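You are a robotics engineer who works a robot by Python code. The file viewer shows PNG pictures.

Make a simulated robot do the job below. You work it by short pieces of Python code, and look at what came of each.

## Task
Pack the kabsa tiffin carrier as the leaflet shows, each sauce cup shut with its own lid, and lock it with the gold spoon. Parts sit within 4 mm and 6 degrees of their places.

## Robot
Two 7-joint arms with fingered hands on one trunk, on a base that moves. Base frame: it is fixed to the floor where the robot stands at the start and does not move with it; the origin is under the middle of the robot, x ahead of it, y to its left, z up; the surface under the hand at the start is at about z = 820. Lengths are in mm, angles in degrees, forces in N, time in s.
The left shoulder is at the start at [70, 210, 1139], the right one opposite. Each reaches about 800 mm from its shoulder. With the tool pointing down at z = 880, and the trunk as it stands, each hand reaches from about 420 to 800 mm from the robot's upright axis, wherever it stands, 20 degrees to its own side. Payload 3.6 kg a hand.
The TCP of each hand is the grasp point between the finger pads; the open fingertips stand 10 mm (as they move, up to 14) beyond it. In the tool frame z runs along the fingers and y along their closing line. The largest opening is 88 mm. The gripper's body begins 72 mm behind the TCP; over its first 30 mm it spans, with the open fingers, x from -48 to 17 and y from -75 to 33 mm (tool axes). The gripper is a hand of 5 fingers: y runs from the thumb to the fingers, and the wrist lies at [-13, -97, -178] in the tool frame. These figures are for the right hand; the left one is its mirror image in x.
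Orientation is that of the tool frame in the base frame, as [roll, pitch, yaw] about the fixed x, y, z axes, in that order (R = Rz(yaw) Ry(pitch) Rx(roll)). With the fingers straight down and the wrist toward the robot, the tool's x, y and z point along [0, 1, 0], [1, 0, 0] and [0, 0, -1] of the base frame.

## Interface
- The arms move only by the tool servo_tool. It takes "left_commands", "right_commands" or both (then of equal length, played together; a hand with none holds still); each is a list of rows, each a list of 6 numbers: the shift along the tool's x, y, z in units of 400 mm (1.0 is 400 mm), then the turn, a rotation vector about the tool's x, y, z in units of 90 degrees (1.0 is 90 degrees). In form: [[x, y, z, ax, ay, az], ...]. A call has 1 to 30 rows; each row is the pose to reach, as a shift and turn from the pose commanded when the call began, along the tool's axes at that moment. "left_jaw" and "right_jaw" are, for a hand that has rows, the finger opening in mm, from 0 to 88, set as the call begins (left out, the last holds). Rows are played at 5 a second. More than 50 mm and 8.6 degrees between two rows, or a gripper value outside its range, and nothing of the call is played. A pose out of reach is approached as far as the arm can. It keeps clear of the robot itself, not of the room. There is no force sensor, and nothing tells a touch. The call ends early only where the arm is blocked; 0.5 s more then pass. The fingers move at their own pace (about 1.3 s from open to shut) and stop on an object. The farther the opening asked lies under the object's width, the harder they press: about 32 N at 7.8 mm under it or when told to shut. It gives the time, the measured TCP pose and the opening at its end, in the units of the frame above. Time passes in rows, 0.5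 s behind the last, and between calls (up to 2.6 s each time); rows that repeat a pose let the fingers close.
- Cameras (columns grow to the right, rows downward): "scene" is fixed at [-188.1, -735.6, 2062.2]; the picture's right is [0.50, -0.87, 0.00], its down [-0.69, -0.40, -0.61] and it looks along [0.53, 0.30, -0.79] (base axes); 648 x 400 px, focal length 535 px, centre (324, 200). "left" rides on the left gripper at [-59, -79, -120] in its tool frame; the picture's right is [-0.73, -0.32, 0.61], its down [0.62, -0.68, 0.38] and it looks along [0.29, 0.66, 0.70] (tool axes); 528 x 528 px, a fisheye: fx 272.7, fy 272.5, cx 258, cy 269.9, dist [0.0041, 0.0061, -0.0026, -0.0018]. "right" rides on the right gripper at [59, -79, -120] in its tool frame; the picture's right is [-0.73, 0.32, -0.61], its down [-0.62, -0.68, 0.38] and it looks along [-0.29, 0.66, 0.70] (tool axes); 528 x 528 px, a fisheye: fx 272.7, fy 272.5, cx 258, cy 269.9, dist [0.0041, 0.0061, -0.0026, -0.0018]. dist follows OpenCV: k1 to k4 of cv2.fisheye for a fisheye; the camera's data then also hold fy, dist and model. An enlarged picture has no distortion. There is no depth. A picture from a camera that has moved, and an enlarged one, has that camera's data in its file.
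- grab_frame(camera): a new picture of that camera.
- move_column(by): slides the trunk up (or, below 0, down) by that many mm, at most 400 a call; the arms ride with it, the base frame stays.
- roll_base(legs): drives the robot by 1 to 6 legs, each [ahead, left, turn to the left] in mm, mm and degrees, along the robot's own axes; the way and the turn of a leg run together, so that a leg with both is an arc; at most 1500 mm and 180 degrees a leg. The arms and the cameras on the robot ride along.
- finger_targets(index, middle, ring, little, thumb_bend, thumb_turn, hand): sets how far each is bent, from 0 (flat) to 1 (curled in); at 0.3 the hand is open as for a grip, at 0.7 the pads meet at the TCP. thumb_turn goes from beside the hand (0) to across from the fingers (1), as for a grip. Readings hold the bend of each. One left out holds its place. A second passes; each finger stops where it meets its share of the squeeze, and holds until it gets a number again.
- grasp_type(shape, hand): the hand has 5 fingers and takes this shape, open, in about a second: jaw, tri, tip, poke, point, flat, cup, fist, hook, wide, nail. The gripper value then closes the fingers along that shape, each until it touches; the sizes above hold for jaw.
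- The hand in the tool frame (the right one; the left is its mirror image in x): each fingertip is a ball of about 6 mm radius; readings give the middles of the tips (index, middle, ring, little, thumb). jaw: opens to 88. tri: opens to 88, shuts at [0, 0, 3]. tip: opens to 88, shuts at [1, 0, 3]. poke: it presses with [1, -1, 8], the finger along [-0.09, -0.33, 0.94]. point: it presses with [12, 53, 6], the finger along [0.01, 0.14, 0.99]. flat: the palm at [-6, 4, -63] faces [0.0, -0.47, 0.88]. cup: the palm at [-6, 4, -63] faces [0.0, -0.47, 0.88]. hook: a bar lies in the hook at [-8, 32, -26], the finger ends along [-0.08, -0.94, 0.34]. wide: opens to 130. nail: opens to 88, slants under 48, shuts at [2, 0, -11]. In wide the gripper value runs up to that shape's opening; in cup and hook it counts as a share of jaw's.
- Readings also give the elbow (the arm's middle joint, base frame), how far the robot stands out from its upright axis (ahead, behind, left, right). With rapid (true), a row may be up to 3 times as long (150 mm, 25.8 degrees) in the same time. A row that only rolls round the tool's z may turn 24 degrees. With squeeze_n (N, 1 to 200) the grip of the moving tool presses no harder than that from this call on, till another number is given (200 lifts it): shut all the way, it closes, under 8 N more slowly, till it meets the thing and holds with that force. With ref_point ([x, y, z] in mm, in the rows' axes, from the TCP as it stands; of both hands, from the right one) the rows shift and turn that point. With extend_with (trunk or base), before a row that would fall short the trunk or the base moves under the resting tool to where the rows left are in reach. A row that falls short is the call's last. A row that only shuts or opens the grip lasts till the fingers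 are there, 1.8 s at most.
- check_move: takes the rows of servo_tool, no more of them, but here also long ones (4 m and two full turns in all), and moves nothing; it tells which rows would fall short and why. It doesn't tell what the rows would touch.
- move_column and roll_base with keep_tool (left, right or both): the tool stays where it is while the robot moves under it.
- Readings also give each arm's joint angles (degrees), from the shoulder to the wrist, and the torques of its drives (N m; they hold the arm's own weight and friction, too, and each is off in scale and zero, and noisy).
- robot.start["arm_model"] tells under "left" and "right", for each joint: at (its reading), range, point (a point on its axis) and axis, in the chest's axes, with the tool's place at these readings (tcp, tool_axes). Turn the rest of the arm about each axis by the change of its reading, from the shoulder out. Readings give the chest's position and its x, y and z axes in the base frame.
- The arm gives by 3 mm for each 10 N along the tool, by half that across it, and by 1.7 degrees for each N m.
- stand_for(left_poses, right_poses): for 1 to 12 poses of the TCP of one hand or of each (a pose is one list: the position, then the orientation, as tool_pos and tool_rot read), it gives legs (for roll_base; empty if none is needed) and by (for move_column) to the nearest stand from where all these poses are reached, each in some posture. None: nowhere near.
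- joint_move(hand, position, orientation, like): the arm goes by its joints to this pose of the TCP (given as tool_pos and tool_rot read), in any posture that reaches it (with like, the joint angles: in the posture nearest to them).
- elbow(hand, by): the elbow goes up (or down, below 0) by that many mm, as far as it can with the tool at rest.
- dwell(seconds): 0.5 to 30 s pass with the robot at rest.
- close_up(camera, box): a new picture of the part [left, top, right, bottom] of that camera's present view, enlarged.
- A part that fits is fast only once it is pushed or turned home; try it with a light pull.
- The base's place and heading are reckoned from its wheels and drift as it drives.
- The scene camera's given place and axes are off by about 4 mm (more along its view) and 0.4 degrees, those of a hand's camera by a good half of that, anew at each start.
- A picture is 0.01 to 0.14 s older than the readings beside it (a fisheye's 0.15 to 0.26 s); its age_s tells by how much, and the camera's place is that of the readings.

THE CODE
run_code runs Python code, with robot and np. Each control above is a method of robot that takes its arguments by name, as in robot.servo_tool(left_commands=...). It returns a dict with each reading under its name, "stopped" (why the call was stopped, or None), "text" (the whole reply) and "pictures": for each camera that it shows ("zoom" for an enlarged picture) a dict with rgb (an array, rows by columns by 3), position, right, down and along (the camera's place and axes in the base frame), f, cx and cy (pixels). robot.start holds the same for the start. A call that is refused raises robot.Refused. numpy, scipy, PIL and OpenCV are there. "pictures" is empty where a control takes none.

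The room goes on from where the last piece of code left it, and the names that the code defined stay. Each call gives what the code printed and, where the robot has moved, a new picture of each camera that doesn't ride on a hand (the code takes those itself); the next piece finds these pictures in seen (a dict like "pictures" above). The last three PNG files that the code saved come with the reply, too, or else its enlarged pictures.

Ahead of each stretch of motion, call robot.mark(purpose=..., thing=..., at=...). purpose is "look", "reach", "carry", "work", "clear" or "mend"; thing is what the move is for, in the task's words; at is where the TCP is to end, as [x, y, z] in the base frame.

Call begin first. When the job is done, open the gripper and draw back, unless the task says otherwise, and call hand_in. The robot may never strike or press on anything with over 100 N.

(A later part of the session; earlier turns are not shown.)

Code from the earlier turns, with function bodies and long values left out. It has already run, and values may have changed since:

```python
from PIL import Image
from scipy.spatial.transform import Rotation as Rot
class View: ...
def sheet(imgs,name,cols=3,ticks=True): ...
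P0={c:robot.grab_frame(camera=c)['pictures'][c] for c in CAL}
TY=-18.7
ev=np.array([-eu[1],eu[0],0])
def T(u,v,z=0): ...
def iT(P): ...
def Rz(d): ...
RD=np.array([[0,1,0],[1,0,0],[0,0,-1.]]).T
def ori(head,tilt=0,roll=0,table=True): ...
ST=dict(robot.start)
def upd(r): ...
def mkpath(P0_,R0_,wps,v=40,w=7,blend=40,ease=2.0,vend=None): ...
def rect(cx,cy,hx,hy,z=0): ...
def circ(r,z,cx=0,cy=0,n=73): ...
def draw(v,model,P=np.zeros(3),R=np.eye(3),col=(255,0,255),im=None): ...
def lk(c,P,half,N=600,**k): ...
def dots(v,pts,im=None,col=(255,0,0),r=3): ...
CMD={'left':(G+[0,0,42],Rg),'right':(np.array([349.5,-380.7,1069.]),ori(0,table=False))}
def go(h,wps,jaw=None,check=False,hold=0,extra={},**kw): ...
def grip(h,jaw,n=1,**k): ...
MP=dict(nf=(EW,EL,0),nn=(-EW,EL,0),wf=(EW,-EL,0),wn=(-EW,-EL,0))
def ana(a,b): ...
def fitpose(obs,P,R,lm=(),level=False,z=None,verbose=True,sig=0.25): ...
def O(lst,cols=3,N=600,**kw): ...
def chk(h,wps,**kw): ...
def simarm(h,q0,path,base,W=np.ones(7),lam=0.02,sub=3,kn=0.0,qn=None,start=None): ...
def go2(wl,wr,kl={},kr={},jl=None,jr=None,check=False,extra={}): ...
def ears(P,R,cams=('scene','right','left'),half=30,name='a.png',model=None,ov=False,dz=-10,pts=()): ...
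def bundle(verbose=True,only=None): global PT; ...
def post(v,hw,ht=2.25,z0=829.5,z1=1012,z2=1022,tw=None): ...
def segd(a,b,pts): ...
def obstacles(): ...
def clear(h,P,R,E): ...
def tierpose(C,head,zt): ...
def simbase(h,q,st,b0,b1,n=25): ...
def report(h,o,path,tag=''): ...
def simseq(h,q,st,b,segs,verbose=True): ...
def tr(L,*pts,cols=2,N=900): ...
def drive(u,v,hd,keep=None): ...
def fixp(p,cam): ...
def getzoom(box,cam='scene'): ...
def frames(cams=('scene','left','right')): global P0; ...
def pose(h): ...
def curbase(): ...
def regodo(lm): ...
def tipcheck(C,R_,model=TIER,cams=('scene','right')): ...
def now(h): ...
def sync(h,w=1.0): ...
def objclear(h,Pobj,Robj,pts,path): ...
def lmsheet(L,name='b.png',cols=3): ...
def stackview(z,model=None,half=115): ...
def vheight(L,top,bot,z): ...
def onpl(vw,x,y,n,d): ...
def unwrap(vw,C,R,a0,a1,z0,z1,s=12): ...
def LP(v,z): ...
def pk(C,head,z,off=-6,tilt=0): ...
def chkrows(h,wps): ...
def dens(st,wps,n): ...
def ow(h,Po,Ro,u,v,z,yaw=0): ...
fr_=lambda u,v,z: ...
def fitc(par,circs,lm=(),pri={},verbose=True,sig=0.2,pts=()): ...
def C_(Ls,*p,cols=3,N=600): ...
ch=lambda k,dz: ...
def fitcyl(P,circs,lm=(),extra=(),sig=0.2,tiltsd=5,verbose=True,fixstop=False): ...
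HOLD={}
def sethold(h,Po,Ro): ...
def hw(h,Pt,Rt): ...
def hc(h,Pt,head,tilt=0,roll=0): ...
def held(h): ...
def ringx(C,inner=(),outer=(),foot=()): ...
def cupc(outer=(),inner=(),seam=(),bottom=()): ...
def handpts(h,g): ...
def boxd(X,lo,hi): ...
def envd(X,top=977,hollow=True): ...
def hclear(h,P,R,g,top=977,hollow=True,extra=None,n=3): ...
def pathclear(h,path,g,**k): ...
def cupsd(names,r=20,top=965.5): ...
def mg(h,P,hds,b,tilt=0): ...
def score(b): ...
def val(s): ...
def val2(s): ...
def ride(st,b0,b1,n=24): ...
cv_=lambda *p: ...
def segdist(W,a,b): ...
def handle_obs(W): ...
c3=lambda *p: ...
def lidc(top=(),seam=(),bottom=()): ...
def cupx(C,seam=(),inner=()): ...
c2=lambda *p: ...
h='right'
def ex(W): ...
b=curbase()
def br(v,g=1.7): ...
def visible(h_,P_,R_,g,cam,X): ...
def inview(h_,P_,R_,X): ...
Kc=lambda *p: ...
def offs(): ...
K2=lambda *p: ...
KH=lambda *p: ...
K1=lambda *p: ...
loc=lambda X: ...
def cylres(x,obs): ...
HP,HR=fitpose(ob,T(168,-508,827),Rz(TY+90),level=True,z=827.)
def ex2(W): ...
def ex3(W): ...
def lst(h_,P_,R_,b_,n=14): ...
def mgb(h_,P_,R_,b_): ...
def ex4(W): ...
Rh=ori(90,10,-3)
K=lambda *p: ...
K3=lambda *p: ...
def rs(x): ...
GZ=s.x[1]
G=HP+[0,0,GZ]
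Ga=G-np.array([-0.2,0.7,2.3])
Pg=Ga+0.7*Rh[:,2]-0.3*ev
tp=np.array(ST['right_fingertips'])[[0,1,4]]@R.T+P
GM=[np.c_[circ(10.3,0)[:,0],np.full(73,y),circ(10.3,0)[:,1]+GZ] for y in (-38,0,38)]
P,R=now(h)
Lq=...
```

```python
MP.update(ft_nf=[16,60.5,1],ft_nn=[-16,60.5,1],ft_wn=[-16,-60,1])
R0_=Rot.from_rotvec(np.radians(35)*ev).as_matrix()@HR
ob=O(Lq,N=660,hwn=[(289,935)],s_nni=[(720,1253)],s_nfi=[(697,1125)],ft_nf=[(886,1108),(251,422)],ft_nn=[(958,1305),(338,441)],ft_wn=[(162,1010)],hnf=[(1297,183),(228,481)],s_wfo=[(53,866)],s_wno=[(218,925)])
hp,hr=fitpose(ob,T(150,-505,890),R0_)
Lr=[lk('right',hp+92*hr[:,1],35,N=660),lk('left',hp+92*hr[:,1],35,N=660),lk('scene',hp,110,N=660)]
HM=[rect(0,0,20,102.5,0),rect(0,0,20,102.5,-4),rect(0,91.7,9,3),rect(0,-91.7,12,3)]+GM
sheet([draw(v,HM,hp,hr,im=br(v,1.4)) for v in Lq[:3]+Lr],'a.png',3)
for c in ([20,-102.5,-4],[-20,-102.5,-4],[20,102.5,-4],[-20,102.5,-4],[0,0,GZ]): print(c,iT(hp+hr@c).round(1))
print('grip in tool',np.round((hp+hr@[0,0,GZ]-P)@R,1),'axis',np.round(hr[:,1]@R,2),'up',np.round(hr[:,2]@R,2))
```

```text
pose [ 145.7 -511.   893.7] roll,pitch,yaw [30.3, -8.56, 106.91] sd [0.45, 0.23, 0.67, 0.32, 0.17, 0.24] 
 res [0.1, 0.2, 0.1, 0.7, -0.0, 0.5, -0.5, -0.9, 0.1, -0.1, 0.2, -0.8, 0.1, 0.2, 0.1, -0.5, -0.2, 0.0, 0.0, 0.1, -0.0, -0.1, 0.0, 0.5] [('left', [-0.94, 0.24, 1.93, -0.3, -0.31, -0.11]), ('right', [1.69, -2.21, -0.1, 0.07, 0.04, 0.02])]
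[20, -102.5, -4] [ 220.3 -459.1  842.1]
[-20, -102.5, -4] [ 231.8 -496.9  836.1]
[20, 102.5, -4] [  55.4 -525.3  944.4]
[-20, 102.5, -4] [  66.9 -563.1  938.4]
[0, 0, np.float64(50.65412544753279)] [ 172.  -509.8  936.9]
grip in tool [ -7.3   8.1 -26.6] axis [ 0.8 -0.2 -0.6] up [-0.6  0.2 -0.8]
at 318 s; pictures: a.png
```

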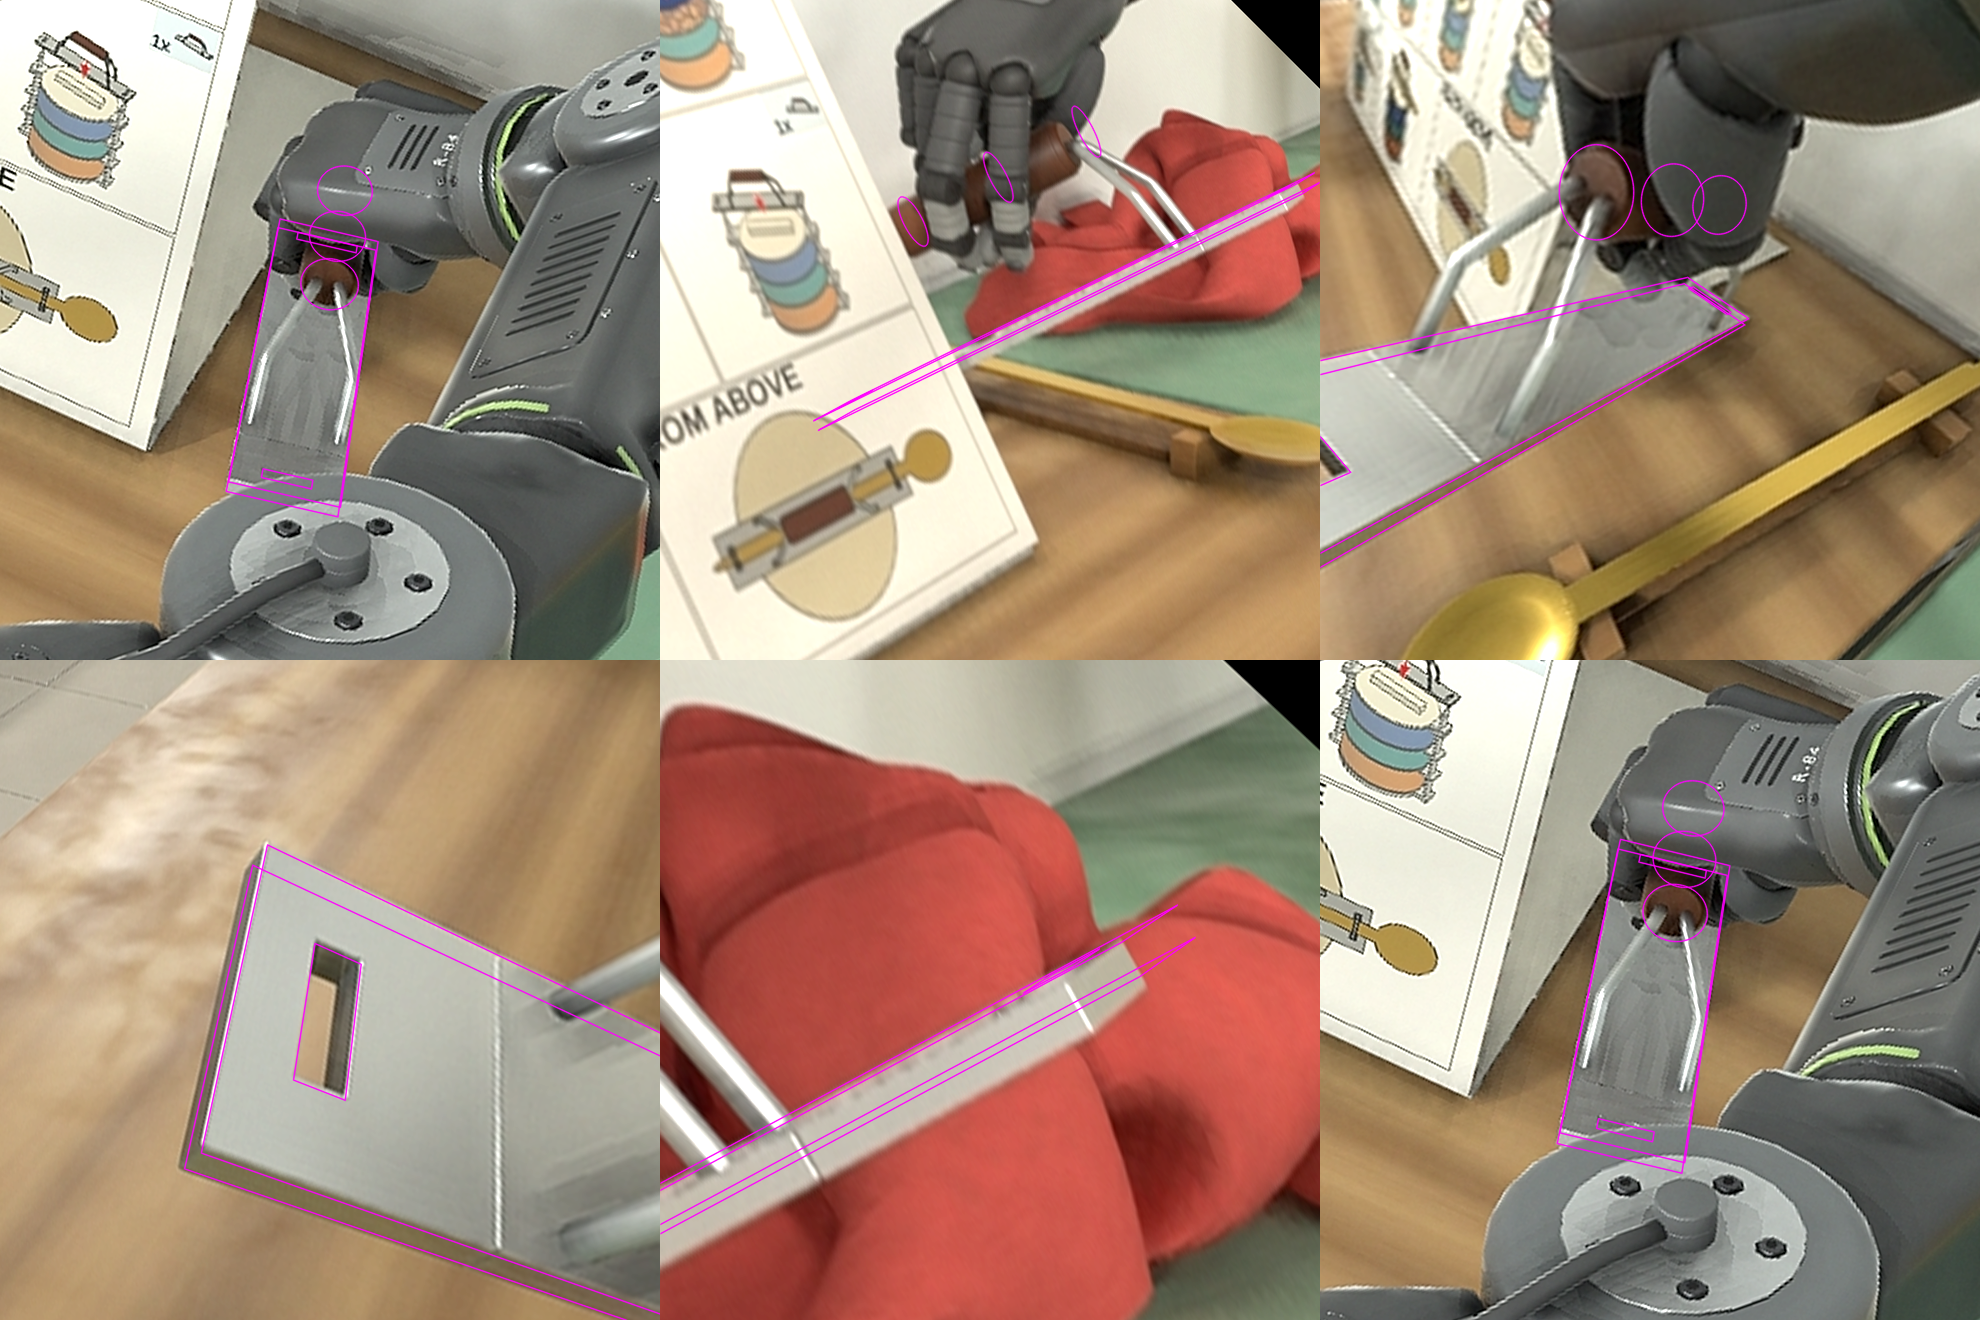

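```python
sv=lk('scene',T(0,-350,823),330,N=990)
sheet([dots(sv,[T(u_,v_,822.7) for u_ in (-120,-100,-80,0,100) for v_ in (-200,-300,-400,-500,-600)])],'a.png',1)
sethold(h,hp,hr)
for psi in (90,75,60,45,30):
    for c in ((0,-400),(10,-480),(0,-320)):
        Pq,Rq=hw(h,T(*c,827),Rz(TY+psi)); 
        print(psi,c,'level',mgb(h,Pq,Rq,b),'regrip',mgb(h,T(*c,878),ori(psi,0),b),hclear(h,Pq,Rq,36,extra=ex2,n=2), np.round(Rot.from_matrix(Rz(-TY)@Rq@RD.T).as_euler('xyz',degrees=True)))
```

```text
in tool [22.  -1.4 14.9] axis [-0.6  0.2 -0.8]
90 (0, -400) level 26 regrip 39 [(16.5, 'table', 'thumb'), (90.2, 'leaf', 'mid')] [-35. -10.  77.]
90 (10, -480) level 31 regrip 40 [(16.5, 'table', 'thumb'), (36.6, 'spoon', 'thumb')] [-35. -10.  77.]
90 (0, -320) level 26 regrip 39 [(16.5, 'table', 'thumb'), (90.2, 'leaf', 'mid')] [-35. -10.  77.]
75 (0, -400) level 22 regrip 33 [(16.5, 'table', 'thumb'), (86.9, 'leaf', 'mid')] [-35. -10.  62.]
75 (10, -480) level 26 regrip 39 [(16.5, 'table', 'thumb'), (41.0, 'spoon', 'thumb')] [-35. -10.  62.]
75 (0, -320) level 24 regrip 34 [(16.5, 'table', 'thumb'), (86.9, 'leaf', 'mid')] [-35. -10.  62.]
60 (0, -400) level 18 regrip 28 [(16.5, 'table', 'thumb'), (85.2, 'leaf', 'mid')] [-35. -10.  47.]
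60 (10, -480) level 22 regrip 33 [(16.5, 'table', 'thumb'), (47.3, 'spoon', 'thumb')] [-35. -10.  47.]
60 (0, -320) level 14 regrip 29 [(16.5, 'table', 'thumb'), (85.2, 'leaf', 'mid')] [-35. -10.  47.]
45 (0, -400) level 2 regrip 23 [(16.5, 'table', 'thumb'), (85.2, 'leaf', 'mid')] [-35. -10.  32.]
45 (10, -480) level 11 regrip 28 [(16.5, 'table', 'thumb'), (54.5, 'spoon', 'thumb')] [-35. -10.  32.]
45 (0, -320) level -1 regrip 25 [(16.5, 'table', 'thumb'), (85.2, 'leaf', 'mid')] [-35. -10.  32.]
30 (0, -400) level -1 regrip 20 [(16.5, 'table', 'thumb'), (84.1, 'leaf', 'idx')] [-35. -10.  17.]
30 (10, -480) level -1 regrip 23 [(16.5, 'table', 'thumb'), (48.9, 'spoon', 'mid')] [-35. -10.  17.]
30 (0, -320) level -1 regrip 22 [(16.5, 'table', 'thumb'), (84.1, 'leaf', 'idx')] [-35. -10.  17.]
at 318 s; pictures: a.png
```

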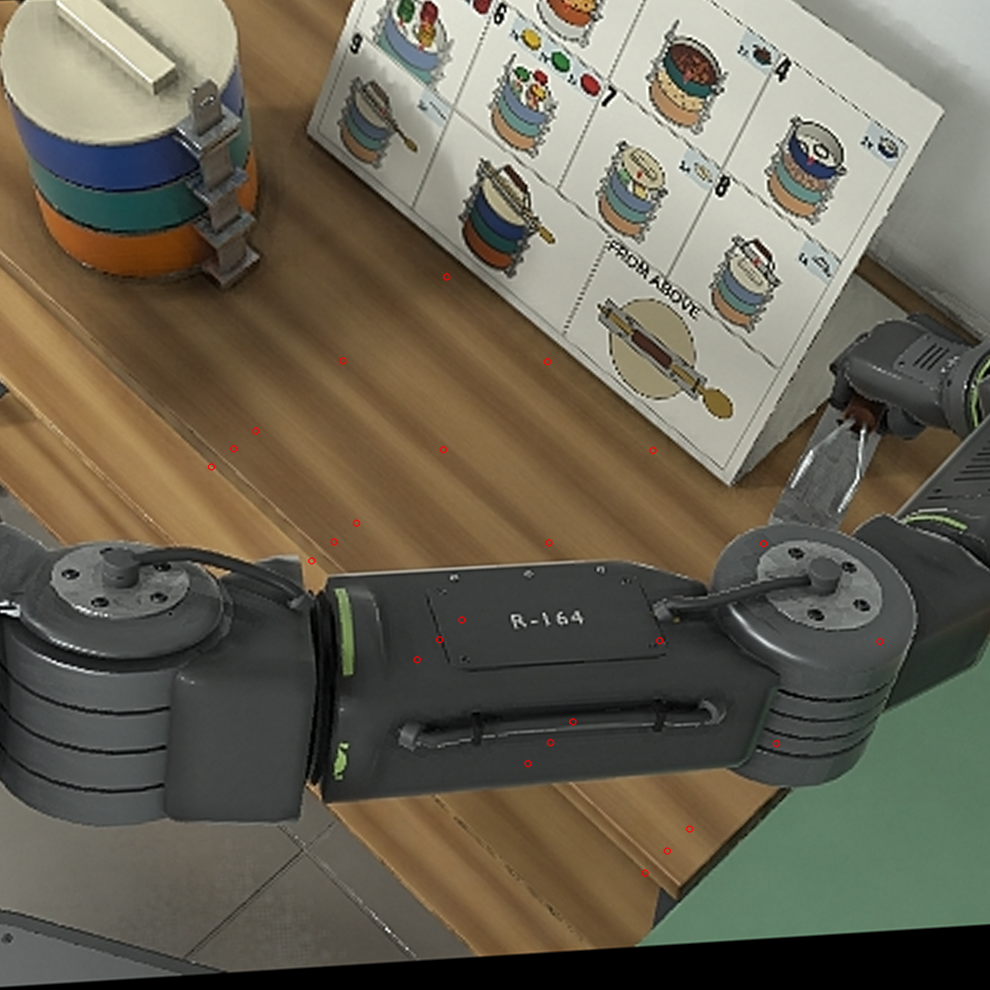

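```python
HPTS=np.array([[x,y,z] for x in (-20,0,20) for y in np.linspace(-102.5,102.5,15) for z in (-4,)])
def oclear(h_,path,pts=HPTS,extra=ex2,top=1000):
    p,r=HOLD[h_]; best_={}
    for i,(P_,R_) in enumerate(path):
        W=iT((pts@r.T+p)@R_.T+P_); E=envd(W,top,False); E.update(extra(W))
        for k,v in E.items():
            if k not in best_ or v.min()<best_[k][0]: best_[k]=(round(float(v.min()),1),i)
    return sorted(best_.items(),key=lambda x:x[1][0])[:5]
def Ro(psi,pitch=0,roll=0): return Rz(TY)@Rot.from_euler('xyz',[pitch,roll,psi],degrees=True).as_matrix()
HS=T(-2,-410,827); P,R=CMD[h]
wps=[hw(h,T(115,-520,905),Ro(95,22,-6)),hw(h,T(15,-490,890),Ro(78,6,-2)),hw(h,HS+[0,0,35],Ro(62)),hw(h,HS+[0,0,16],Ro(62))]; bl=[20,40,25]
path=mkpath(P,R,wps,v=10,w=2,blend=bl); print(oclear(h,path)); print(pathclear(h,path,15,extra=ex2))
path=mkpath(P,R,wps,v=20,w=3.5,blend=bl); o=simarm(h,np.array(ST['right_joint angles']),path,b,start=(P,R))
for (p_,r_),x in list(zip(path,o))[::2]: print(iT(p_).round(),x[0].round(),round(x[1],1),iT(x[2]).round())
print(chk(h,wps,v=20,w=3.5,blend=bl))
```

```text
[('table', (14.2, 0)), ('leafb', (17.2, 0)), ('leaf', (19.4, 32)), ('spoon', (26.2, 8)), ('wall', (103.9, 0))]
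[('leaf', (14.3, 'mid', 0)), ('table', (34.3, 'thumb', 32)), ('spoon', (60.9, 'thumb', 0)), ('leafb', (87.5, 'idx', 0))]
[ 165. -513.  910.] [  57.   69.  -79.   50.  145.  -66. -103.] 0.0 [-107. -649. 1180.]
[ 152. -518.  916.] [  54.   77.  -79.   65.  147.  -54. -101.] 0.0 [-131. -682. 1198.]
[ 133. -522.  922.] [  51.   85.  -80.   79.  150.  -40. -100.] 0.0 [-158. -710. 1220.]
[ 112. -520.  922.] [  49.   91.  -82.   92.  152.  -25. -100.] 0.0 [-179. -726. 1239.]
[  82. -513.  919.] [  48.   96.  -86.  105.  154.   -9. -103.] 0.0 [-197. -737. 1255.]
[  53. -504.  916.] [  56.   99.  -98.  116.  155.    6. -107.] 0.0 [-212. -745. 1258.]
[  30. -489.  910.] [  56.   98. -103.  124.  152.   23. -106.] 0.0 [-210. -744. 1253.]
[  16. -465.  902.] [  55.   93. -104.  129.  157.   41. -109.] 0.0 [-188. -732. 1235.]
[   7. -432.  891.] [  54.   82. -105.  131.  160.   59. -110.] 0.0 [-154. -704. 1203.]
[   3. -418.  872.] [  52.   76. -106.  128.  160.   67. -109.] 0.0 [-137. -683. 1180.]
every row is in reach
at 318 s; pictures: scene
```

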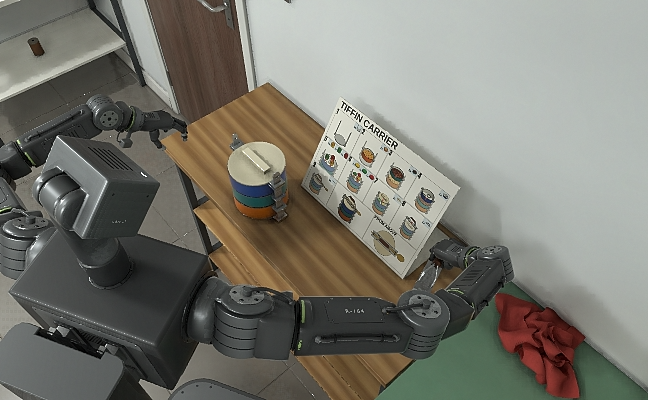

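```python
for uc in (150,135):
    HS=T(uc,-504,827)
    wps=[hw(h,T(uc-3,-510,880),Ro(96,14,-4)),hw(h,HS+[0,0,16],Ro(90))]; bl=[15]
    path=mkpath(P,R,wps,v=10,w=2,blend=bl); print(oclear(h,path)); print(pathclear(h,path,15,extra=ex2))
    Pq,Rq=hw(h,HS,Ro(90)); print('open',hclear(h,Pq,Rq,40,extra=ex2))
    w2=wps+[(Pq,Rq),(HS+[0,0,52],ori(90,5,-3))]
    path=mkpath(P,R,w2,v=20,w=3.5,blend=[15,0.1,0.1]); o=simarm(h,np.array(ST['right_joint angles']),path,b,start=(P,R))
    for (p_,r_),x in list(zip(path,o))[::3]: print(iT(p_).round(),x[0].round(),round(x[1],1),iT(x[2]).round())
    print('regrip',hclear(h,HS+[0,0,50],ori(90,5,-3),36,extra=ex2),hclear(h,HS+[0,0,50],ori(90,0,0),36,extra=ex2))
```

```text
[('table', (13.7, 0)), ('leafb', (16.6, 0)), ('spoon', (17.2, 18)), ('leaf', (27.0, 20)), ('wall', (82.5, 20))]
[('leaf', (5.5, 'mid', 20)), ('spoon', (24.6, 'thumb', 20)), ('table', (34.3, 'thumb', 20)), ('leafb', (47.2, 'idx', 20))]
open [(0.1, 'leaf', 'idx'), (3.5, 'spoon', 'thumb'), (16.2, 'table', 'thumb')]
[ 167. -512.  909.] [  57.   68.  -79.   49.  145.  -66. -104.] 0.0 [-106. -647. 1179.]
[ 164. -514.  906.] [  52.   76.  -78.   65.  149.  -49. -105.] 0.0 [-130. -679. 1192.]
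[ 162. -514.  897.] [  46.   81.  -77.   76.  156.  -31. -112.] 0.0 [-148. -699. 1202.]
[ 160. -511.  880.] [  21.   81.  -55.   84.  163.  -16. -126.] 0.0 [-163. -709. 1190.]
[ 158. -509.  853.] [   7.   76.  -41.   83.  162.  -11. -132.] 0.0 [-173. -706. 1160.]
[ 156. -507.  861.] [  26.   78.  -58.   78.  148.  -23. -112.] 0.0 [-155. -698. 1176.]
[ 153. -506.  869.] [  36.   75.  -62.   71.  139.  -39. -102.] 0.0 [-141. -685. 1173.]
[ 151. -504.  876.] [ 43.  70. -64.  60. 134. -56. -97.] 0.0 [-123. -663. 1164.]
regrip [(-0.2, 'leaf', 'mid'), (29.0, 'spoon', 'thumb'), (43.2, 'table', 'thumb')] [(-4.5, 'leaf', 'mid'), (30.8, 'spoon', 'thumb'), (45.3, 'table', 'idx')]
[('table', (13.7, 0)), ('leafb', (16.6, 0)), ('spoon', (17.2, 18)), ('leaf', (27.0, 20)), ('wall', (97.5, 20))]
[('leaf', (12.7, 'mid', 20)), ('spoon', (24.6, 'thumb', 20)), ('table', (34.3, 'thumb', 20)), ('leafb', (47.2, 'idx', 20))]
open [(3.5, 'spoon', 'thumb'), (4.9, 'leaf', 'idx'), (16.2, 'table', 'thumb')]
[ 166. -512.  909.] [  57.   68.  -79.   50.  145.  -66. -104.] 0.0 [-106. -648. 1179.]
[ 157. -514.  906.] [  52.   77.  -78.   67.  149.  -47. -105.] 0.0 [-134. -685. 1196.]
[ 148. -514.  897.] [  45.   83.  -78.   80.  157.  -29. -113.] 0.0 [-155. -706. 1209.]
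[ 145. -511.  880.] [   9.   83.  -44.   88.  164.  -14. -127.] 0.0 [-172. -716. 1194.]
[ 143. -509.  853.] [  -2.   77.  -33.   87.  162.   -9. -134.] 0.0 [-182. -714. 1162.]
[ 141. -507.  861.] [  20.   80.  -53.   82.  148.  -21. -113.] 0.0 [-163. -706. 1181.]
[ 138. -506.  869.] [  29.   77.  -57.   75.  138.  -37. -101.] 0.0 [-150. -695. 1177.]
[ 136. -504.  876.] [ 37.  73. -59.  66. 132. -54. -96.] 0.0 [-134. -676. 1166.]
regrip [(6.5, 'leaf', 'mid'), (29.0, 'spoon', 'thumb'), (43.2, 'table', 'thumb')] [(4.1, 'leaf', 'mid'), (30.8, 'spoon', 'thumb'), (45.3, 'table', 'idx')]
at 318 s; pictures: none, as the robot has not moved
```

```python
for c,psi in (((60,-492),90),((20,-485),88),((90,-495),92)):
    HS=T(*c,827)
    wps=[hw(h,T(c[0]*.4+147*.6,-512,893),Ro(98,18,-5)),hw(h,HS+[0,0,40],Ro(psi,2,0)),hw(h,HS+[0,0,16],Ro(psi))]; bl=[25,20]
    path=mkpath(P,R,wps,v=10,w=2,blend=bl); print(c,oclear(h,path)); print(pathclear(h,path,15,extra=ex2))
    Pq,Rq=hw(h,HS,Ro(psi)); print('open',hclear(h,Pq,Rq,40,extra=ex2))
    w2=wps+[(Pq,Rq),(HS+[0,0,52],ori(psi,0,0)),(HS+[0,0,120],ori(psi,0)),(T(30,-380,1090),ori(55,0)),(T(10,-160,1115),ori(10,0)),(fr_(0,0,1099),ori(0,0))]
    path=mkpath(P,R,w2,v=20,w=3.5,blend=[25,20,0.1,0.1,30,60,60]); o=simarm(h,np.array(ST['right_joint angles']),path,b,start=(P,R))
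    for (p_,r_),x in list(zip(path,o))[::5]: print('  ',iT(p_).round(),x[0].round(),round(x[1],1))
    print(chk(h,w2,v=40,w=7,blend=[25,20,0.1,0.1,30,60,60]))
```

```text
(60, -492) [('table', (14.0, 0)), ('leaf', (15.1, 21)), ('leafb', (16.9, 0)), ('spoon', (30.0, 20)), ('wall', (103.8, 0))]
[('leaf', (14.1, 'mid', 0)), ('spoon', (31.8, 'thumb', 21)), ('table', (34.3, 'thumb', 21)), ('leafb', (59.2, 'mid', 21))]
open [(11.8, 'spoon', 'thumb'), (16.2, 'table', 'thumb'), (39.9, 'leaf', 'mid')]
Traceback (most recent call last):
  File "code253", line 7, in <module>
    path=mkpath(P,R,w2,v=20,w=3.5,blend=[25,20,0.1,0.1,30,60,60]); o=simarm(h,np.array(ST['right_joint angles']),path,b,start=(P,R))
  File "code19", line 29, in mkpath
    return [sm(x) for x in s]
            ~~^^^
  File "code19", line 20, in sm
    b=blend[k-1] if hasattr(blend,'__len__') else blend
      ~~~~~^^^^^
IndexError: list index out of range
at 318 s; pictures: none, as the robot has not moved
```

```python
for c,psi in (((60,-492),90),((20,-485),88),((85,-495),92)):
    HS=T(*c,827)
    wps=[hw(h,T(c[0]*.4+147*.6,-512,893),Ro(98,18,-5)),hw(h,HS+[0,0,40],Ro(psi,2,0)),hw(h,HS+[0,0,16],Ro(psi))]; bl=[25,20]
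    path=mkpath(P,R,wps,v=10,w=2,blend=bl); print(c,oclear(h,path)[:4]); print(pathclear(h,path,15,extra=ex2)[:3])
    Pq,Rq=hw(h,HS,Ro(psi)); print('open',hclear(h,Pq,Rq,40,extra=ex2))
    w2=wps+[(Pq,Rq),(HS+[0,0,52],ori(psi,0,0)),(HS+[0,0,120],ori(psi,0)),(T(30,-380,1090),ori(55,0)),(T(10,-160,1115),ori(10,0)),(fr_(0,0,1099),ori(0,0))]
    b2=[25,20,0.1,0.1,0.1,30,60,60]
    path=mkpath(P,R,w2,v=20,w=3.5,blend=b2); o=simarm(h,np.array(ST['right_joint angles']),path,b,start=(P,R))
    for (p_,r_),x in list(zip(path,o))[::5]: print('  ',iT(p_).round(),x[0].round(),round(x[1],1))
    print(chk(h,w2,v=40,w=7,blend=b2))
```

```text
(60, -492) [('table', (14.0, 0)), ('leaf', (15.1, 21)), ('leafb', (16.9, 0)), ('spoon', (30.0, 20))]
[('leaf', (14.1, 'mid', 0)), ('spoon', (31.8, 'thumb', 21)), ('table', (34.3, 'thumb', 21))]
open [(11.8, 'spoon', 'thumb'), (16.2, 'table', 'thumb'), (39.9, 'leaf', 'mid')]
   [ 165. -512.  910.] [  57.   69.  -79.   50.  145.  -66. -104.] 0.0
   [ 124. -513.  910.] [  47.   87.  -80.   86.  155.  -30. -109.] 0.0
   [  71. -497.  887.] [ 101.   95. -145.  109.  107.    7.  -72.] 0.0
   [  66. -496.  859.] [  99.   89. -147.  103.   52.    6.  -13.] 0.0
   [  63. -493.  871.] [ 106.   85. -147.   95.  -35.   24.   83.] 0.0
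   [  60. -492.  910.] [ 114.   83. -147.   91.  -41.   43.   95.] 0.0
   [  51. -457.  992.] [ 127.   93. -140.  106.  -69.   50.  133.] 0.0
   [  36. -401. 1061.] [ 107.   92. -109.  119.  -85.   52.  171.] 7.7
   [  25. -327. 1096.] [-18. 146.  -7. 124. -34.   3. 171.] 13.3
   [  17. -242. 1106.] [-25. 146.  -1. 122. -17.  -3. 171.] 53.4
   [  10. -152. 1112.] [-35. 146.  10. 129.   5. -27. 171.] 89.0
   [   3.  -57. 1105.] [-55. 146.  59. 113.  74. -64. 106.] 94.5
right hand would fall short: row 25, 26, 27, 28, 29, 30 (row 25: joint 1, 2, 6 at its end (1 is at the shoulder); short by 5.0 mm and 1.0 degrees; another posture of the arm reaches the last pose; with extend_with the robot looks for a place from which the rows are in reach)
(20, -485) [('leaf', (11.6, 22)), ('table', (14.0, 0)), ('leafb', (16.9, 0)), ('spoon', (32.4, 9))]
[('leaf', (14.3, 'mid', 0)), ('table', (34.3, 'thumb', 22)), ('spoon', (41.1, 'thumb', 22))]
open [(16.2, 'table', 'thumb'), (26.0, 'spoon', 'thumb'), (71.7, 'leaf', 'mid')]
   [ 164. -512.  910.] [  57.   69.  -79.   51.  145.  -65. -104.] 0.0
   [ 106. -513.  910.] [  46.   90.  -81.   90.  157.  -28. -110.] 0.0
   [  35. -492.  891.] [ 102.  102. -145.  117.  150.    8. -119.] 0.0
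   [  27. -489.  858.] [  93.   94. -143.  112.  118.    9.  -82.] 0.0
   [  23. -487.  870.] [  84.   92. -125.  106.  124.  -18.  -80.] 0.0
   [  20. -485.  902.] [  89.   91. -120.  101.  126.  -40.  -74.] 0.0
   [  23. -455.  988.] [  95.   96. -110.  113.  109.  -47.  -44.] 0.0
   [  28. -399. 1060.] [ 100.   92. -102.  123.   89.  -52.   -1.] 0.0
   [  25. -326. 1096.] [103.  78. -99. 127.  72. -62.  41.] 0.0
   [  17. -241. 1106.] [103.  57. -98. 124.  62. -77.  74.] 0.0
   [  10. -151. 1112.] [ 114.   32. -111.  109.   69.  -80.  100.] 0.0
   [   3.  -57. 1105.] [ 111.   12. -112.   88.   75.  -81.  103.] 0.0
every row is in reach
(85, -495) [('table', (14.0, 0)), ('leaf', (16.5, 19)), ('leafb', (16.9, 0)), ('spoon', (25.5, 21))]
[('leaf', (13.9, 'mid', 0)), ('spoon', (29.9, 'thumb', 21)), ('table', (34.3, 'thumb', 21))]
open [(9.5, 'spoon', 'thumb'), (16.2, 'table', 'thumb'), (22.9, 'leaf', 'mid')]
   [ 165. -512.  910.] [  57.   69.  -79.   50.  145.  -66. -104.] 0.0
   [ 136. -514.  910.] [  48.   85.  -79.   82.  154.  -33. -108.] 0.0
   [  95. -500.  885.] [ -44.   81.    7.  102.  161.   -3. -131.] 0.0
   [  92. -498.  859.] [  -8.   84.  -32.   96.  154.  -11. -119.] 0.0
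   [  88. -496.  871.] [ 14.  81. -43.  88. 126. -37. -88.] 0.0
   [  85. -495.  910.] [ 25.  79. -43.  82. 120. -59. -79.] 0.0
   [  69. -462.  988.] [ 28.  89. -41. 100. 117. -51. -54.] 0.0
   [  44. -408. 1054.] [ 32.  92. -36. 118.  96. -49. -10.] 0.0
   [  27. -340. 1093.] [ 43.  75. -32. 127.  70. -73.  29.] 0.0
   [  19. -256. 1104.] [ 88.  61. -80. 125.  60. -81.  65.] 0.0
   [  11. -169. 1112.] [ 112.   36. -108.  113.   67.  -81.   96.] 0.0
   [   4.  -76. 1107.] [ 112.   16. -111.   93.   74.  -81.  103.] 0.0
   [  -2.    2. 1099.] [ 109.   -1. -113.   70.   79.  -81.  101.] 0.0
every row is in reach
at 318 s; pictures: scene
```

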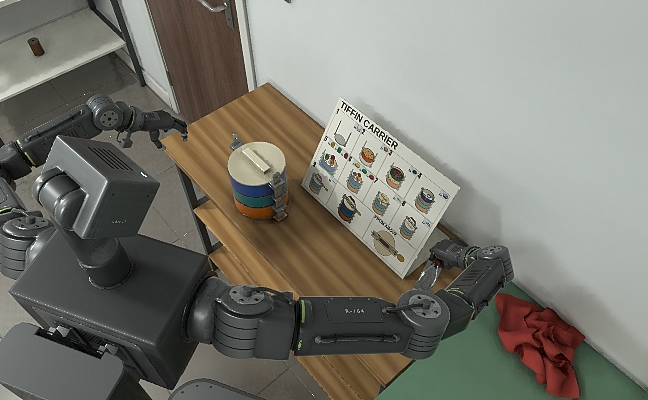

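```python
def hobs(Ph_,Rh_):
    def f(W):
        X=(W-iT(Ph_))@(Rz(-TY)@Rh_); d={'grip':segdist(X,(0,-33,GZ),(0,33,GZ))-10.3,'plate':boxd(X,(-20,-102.5,-4),(20,102.5,0))}
        d['wire']=np.min([np.minimum(segdist(X,(sx*4,sy*40,GZ),(sx*16,sy*58,22)),segdist(X,(sx*16,sy*58,22),(sx*16,sy*60,0))) for sx in(1,-1) for sy in(1,-1)],axis=0)-2.2
        d.update(ex2(W)); return d
    return f
def ex2(W):
    sp=np.minimum(np.minimum(boxd(W,(100,-573,822),(326,-557,841)),boxd(W,(98,-583,822),(111,-545,838))),np.hypot(np.maximum(np.hypot((W[:,0]-71)*.72,W[:,1]+563.5)-21,0),np.maximum(W[:,2]-842,0)))
    return {'table':W[:,2]-822.7,'spoon':sp,'leafb':boxd(W,(115,-456,822),(308,-37,826))}
q=np.array(ST['right_joint angles'])
for c,psi in (((135,-506),90),((125,-504),92),((115,-503),95),((100,-502),98),((85,-500),100),((60,-503),105),((40,-505),108)):
    HS=T(*c,827)
    wps=[hw(h,T(c[0]*.4+147*.6,-512,888),Ro(.5*(psi+105),16,-5)),hw(h,HS+[0,0,16],Ro(psi))]; Pq,Rq=hw(h,HS,Ro(psi))
    path=mkpath(P,R,wps+[(Pq,Rq)],v=10,w=2,blend=[20,1]); o=simarm(h,q,path,b,start=(P,R))
    print(c,psi,o[-1][0].round(),[x for x in oclear(h,path) if x[0]!='table'][:3],'open',hclear(h,Pq,Rq,36,extra=ex2,n=2),'regrip',hclear(h,HS+[0,0,50],ori(psi,0,0),36,extra=ex2,n=1))
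```

```text
(135, -506) 90 [  -6.   75.  -27.   87.  162.   -8. -136.] [('spoon', (15.5, 19)), ('leafb', (16.8, 0)), ('leaf', (28.4, 0))] open [(7.6, 'leaf', 'mid'), (12.7, 'spoon', 'thumb')] regrip [(5.5, 'leaf', 'mid')]
(125, -504) 92 [ -11.   75.  -23.   88.  162.   -9. -137.] [('spoon', (14.4, 18)), ('leafb', (16.8, 0)), ('leaf', (27.1, 19))] open [(9.0, 'leaf', 'mid'), (12.5, 'spoon', 'thumb')] regrip [(11.0, 'leaf', 'mid')]
(115, -503) 95 [ -14.   75.  -20.   89.  162.  -12. -139.] [('spoon', (12.1, 17)), ('leafb', (16.8, 0)), ('leaf', (25.2, 17))] open [(10.0, 'spoon', 'thumb'), (11.4, 'leaf', 'mid')] regrip [(15.0, 'leaf', 'lit')]
(100, -502) 98 [ -21.   75.  -14.   91.  162.  -14. -141.] [('spoon', (11.6, 17)), ('leafb', (11.9, 19)), ('leaf', (21.4, 17))] open [(9.4, 'spoon', 'thumb'), (16.5, 'table', 'thumb')] regrip [(21.8, 'leaf', 'lit')]
(85, -500) 100 [ -27.   75.   -9.   93.  161.  -15. -142.] [('leafb', (6.5, 19)), ('spoon', (13.1, 16)), ('leaf', (16.0, 18))] open [(7.9, 'spoon', 'thumb'), (16.5, 'table', 'thumb')] regrip [(32.3, 'leaf', 'lit')]
(60, -503) 105 [ -37.   74.    0.   95.  160.  -19. -145.] [('leafb', (1.2, 19)), ('leaf', (8.3, 16)), ('spoon', (11.8, 16))] open [(4.9, 'spoon', 'thumb'), (16.5, 'table', 'thumb')] regrip [(30.0, 'spoon', 'thumb')]
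(40, -505) 108 [ -44.   72.    7.   97.  156.  -22. -145.] [('leafb', (0.0, 18)), ('leaf', (1.8, 17)), ('spoon', (13.8, 15))] open [(6.7, 'spoon', 'thumb'), (16.5, 'table', 'thumb')] regrip [(31.0, 'spoon', 'thumb')]
at 318 s; pictures: none, as the robot has not moved
```

```python
HS=T(108,-502,827); psi=96
wps=[hw(h,T(131,-511,888),Ro(100.5,16,-5)),hw(h,HS+[0,0,18],Ro(psi))]
print(chk(h,wps+[hw(h,HS,Ro(psi))],v=10,w=2.5,blend=20))
robot.mark(purpose='mend',thing='handle',at=hw(h,HS,Ro(psi))[0].tolist())
go(h,wps,v=10,w=2.5,blend=20,ease=3,hold=1); print(ST['right_fingertips'])
frames(); P,R=now(h); p2,r2=held(h)
Lq=[lk(c,p2+[0,0,15],115,N=660) for c in ('scene','left','right')]+[lk('right',p2+92*r2[:,1],36,N=660),lk('left',p2+92*r2[:,1],40,N=660),lk('right',p2-85*r2[:,1],40,N=660)]
sheet([draw(v,HM[:4],p2,r2,im=br(v,1.4)) if isinstance(v,View) else v for v in Lq],'a.png',3)
```

```text
every row is in reach
right T [ 118.3 -507.1  870.5] rot [168.2, 34.3, 147.6] gap 0.1 q [-22.5, 77.1, -11.2, 92.7, 158.9, -11.9, -135.1] t 322.2 stopped None
  meas-cmd [ 1.1 -1.1  0.9] [0.13, 0.01, 0.11]
[[4.6, -1.3, 0.7], [-7.8, 3.4, 1.3], [-20.4, -4.2, -55.0], [-30.8, -4.7, -58.8], [-2.1, 2.6, -0.9]]
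now [ 118.  -506.2  869.6] now-cmd [ 0.9 -0.3 -0.1] [0.06, 0.0, 0.09]
at 322 s; pictures: scene, a.png
```

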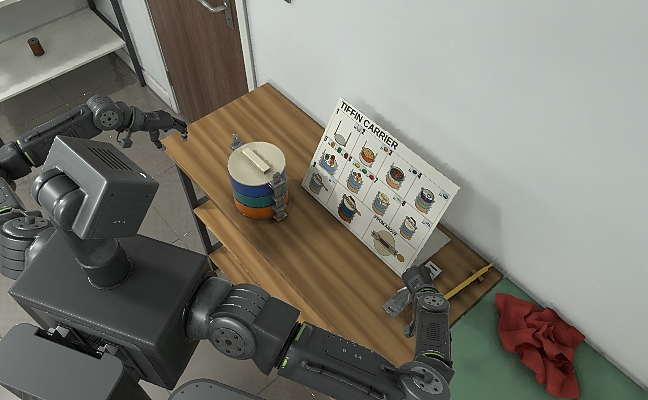

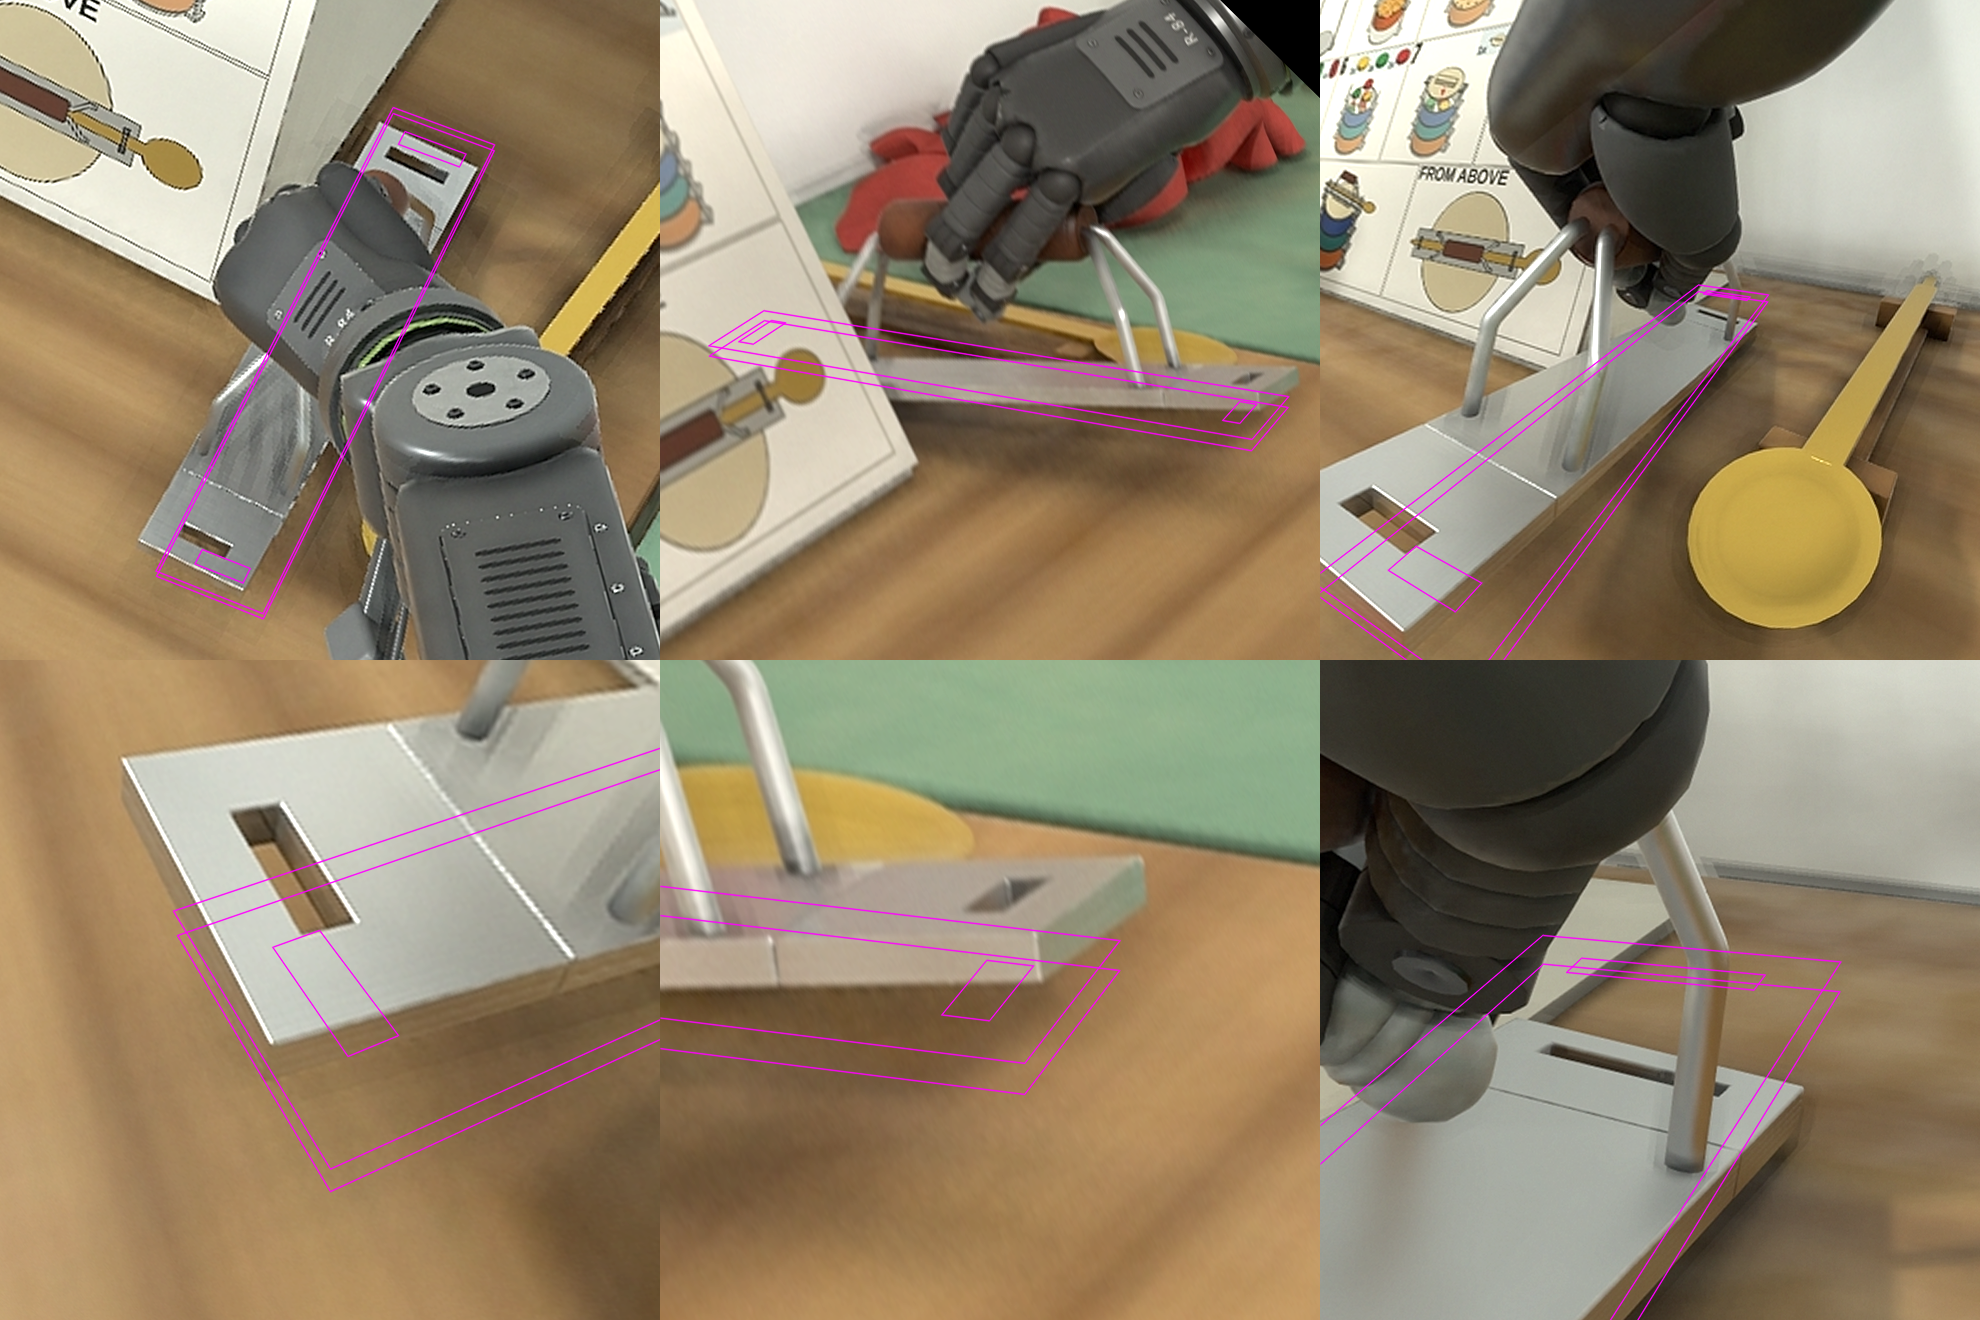

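```python
ob=O(Lq,N=660,hnf=[(139,542),(124,759),(1034,933)],hnn=[(242,589),(273,1043),(1141,857)],hwf=[(381,123),(1513,1019)],hwn=[(477,166),(1803,1088)],s_nfo=[(231,811)],s_nfi=[(283,802)],s_nni=[(359,922)],s_nno=[(304,935)],s_wfo=[(1553,1044)],s_wno=[(1733,1085)])
hp,hr=fitpose(ob,p2,r2)
for c in ([20,-102.5,-4],[-20,-102.5,-4],[20,102.5,-4],[-20,102.5,-4],[0,0,GZ]): print(c,iT(hp+hr@c).round(1))
print('grip in tool',np.round((hp+hr@[0,0,GZ]-P)@R,1),'axis',np.round(hr[:,1]@R,2).tolist(),'up',np.round(hr[:,2]@R,2).tolist())
```

```text
pose [ 105.7 -497.1  847.5] roll,pitch,yaw [8.12, -6.71, 94.53] sd [0.37, 0.14, 0.65, 0.26, 0.12, 0.07] 
 res [-0.6, -0.8, -0.0, -0.0, 0.1, 0.3, 0.6, 0.6, 0.3, 0.1, -0.2, -0.3, -0.5, -0.4, 0.2, 0.0, 0.5, 0.7, 0.3, -0.3, -0.0, 0.2, -0.1, 0.2, -0.0, -0.1, -0.0, -0.1, -0.3, -0.0, -0.4, 0.1] [('left', [-0.45, -0.14, 0.54, -0.05, -0.11, -0.11]), ('right', [1.19, -0.1, 0.93, 0.08, 0.12, -0.09])]
[20, -102.5, -4] [ 204.6 -467.2  831.6]
[-20, -102.5, -4] [ 207.7 -506.8  826.9]
[20, 102.5, -4] [   2.5 -486.6  860.3]
[-20, 102.5, -4] [   5.7 -526.2  855.6]
[0, 0, np.float64(50.65412544753279)] [ 113.3 -502.4  897.3]
grip in tool [-11.1   7.8 -24.9] axis [0.69, -0.19, -0.7] up [-0.7, 0.08, -0.71]
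at 322 s; pictures: none, as the robot has not moved
```

```python
sethold(h,hp,hr); P,R=CMD[h]; q=np.array(ST['right_joint angles'])
for pit,rol in ((0,0),(2,-2),(4,-3)):
    Pq,Rq=hw(h,T(106,-500,827+102*np.sin(np.radians(pit))+20*np.sin(np.radians(-rol))),Ro(95,pit,rol))
    path=mkpath(P,R,[(Pq,Rq)],v=4,w=1.5); o=simarm(h,q,path,b,start=(P,R))
    print(pit,o[-1][0].round(),iT(Pq).round(),oclear(h,path)[:4],'open',hclear(h,Pq,Rq,34,extra=ex2,n=3))
    print(hclear(h,Pq,Rq,34,extra=hobs(T(106,-500,827),Ro(95)),n=3),chk(h,[(Pq,Rq)],v=4,w=1.5))
```

```text
in tool [23.3  3.6 11.8] axis [-0.7  0.1 -0.7]
0 [ -24.   71.   -9.   95.  153.   -4. -143.] [ 114. -506.  851.] [('table', (0.3, 9)), ('leafb', (12.5, 0)), ('spoon', (16.5, 9)), ('leaf', (18.0, 0))] open [(11.3, 'spoon', 'thumb'), (16.7, 'leaf', 'mid'), (17.4, 'table', 'idx')]
[(-6.9, 'grip', 'ring'), (11.3, 'spoon', 'thumb'), (13.1, 'plate', 'idx')] every row is in reach
2 [ -24.   72.   -9.   94.  154.   -6. -141.] [ 115. -507.  855.] [('table', (0.3, 7)), ('leafb', (12.5, 0)), ('spoon', (16.6, 7)), ('leaf', (18.1, 0))] open [(13.5, 'spoon', 'thumb'), (18.4, 'leaf', 'mid'), (21.7, 'table', 'thumb')]
[(-2.8, 'grip', 'ring'), (13.5, 'spoon', 'thumb'), (17.5, 'wire', 'palm')] every row is in reach
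4 [ -23.   74.  -11.   94.  156.   -8. -139.] [ 116. -507.  859.] [('table', (0.3, 5)), ('leafb', (12.5, 0)), ('spoon', (16.5, 5)), ('leaf', (18.1, 0))] open [(15.9, 'spoon', 'thumb'), (19.3, 'leaf', 'mid'), (24.9, 'table', 'thumb')]
[(0.8, 'grip', 'ring'), (15.9, 'spoon', 'thumb'), (17.2, 'wire', 'mid')] every row is in reach
at 322 s; pictures: scene
```

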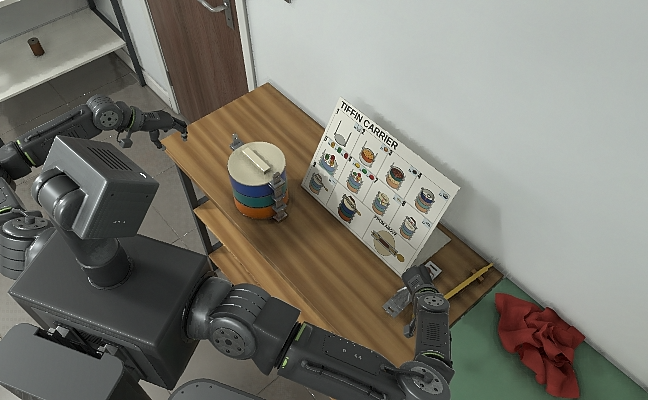

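```python
Pq,Rq=hw(h,T(106,-500,827+2.7),Ro(95,1.5,-1.5))
go(h,[(Pq,Rq)],v=3.5,w=1.5,ease=1.5)
grip(h,34,n=1); upd(robot.dwell(seconds=0.5))
frames(); P,R=now(h); p2,r2=T(106,-500,827),Ro(95)
Lq=[lk(c,p2+[0,0,15],115,N=660) for c in ('scene','left','right')]+[lk('right',p2+92*r2[:,1],36,N=660),lk('left',p2+92*r2[:,1],40,N=660),lk('right',p2-85*r2[:,1],40,N=660)]
sheet([draw(v,HM[:4],p2,r2,im=br(v,1.4)) if isinstance(v,View) else v for v in Lq],'a.png',3)
```

```text
right T [ 113.4 -507.   852.2] rot [172.4, 42.1, 150.3] gap 0.2 q [-25.4, 69.8, -6.3, 94.3, 137.1, -7.3, -127.1] t 324.2 stopped None
  meas-cmd [-1.2 -0.  -1.5] [-0.16, 0.13, 0.2]
right T [ 113.2 -507.5  854.8] rot [172.3, 41.8, 150.2] gap 35.4 q [-25.5, 70.0, -6.3, 94.4, 137.3, -7.3, -127.0] t 325.9 stopped None
[[8.3, 23.1, 2.5], [-6.8, 23.3, 3.4], [-20.4, -6.2, -47.4], [-30.0, -7.0, -52.1], [0.3, -23.7, 1.8]]
now [ 113.  -508.   853.9] now-cmd [-1.6 -1.   0.2] [0.05, 0.33, 0.17]
at 326 s; pictures: scene, a.png
```

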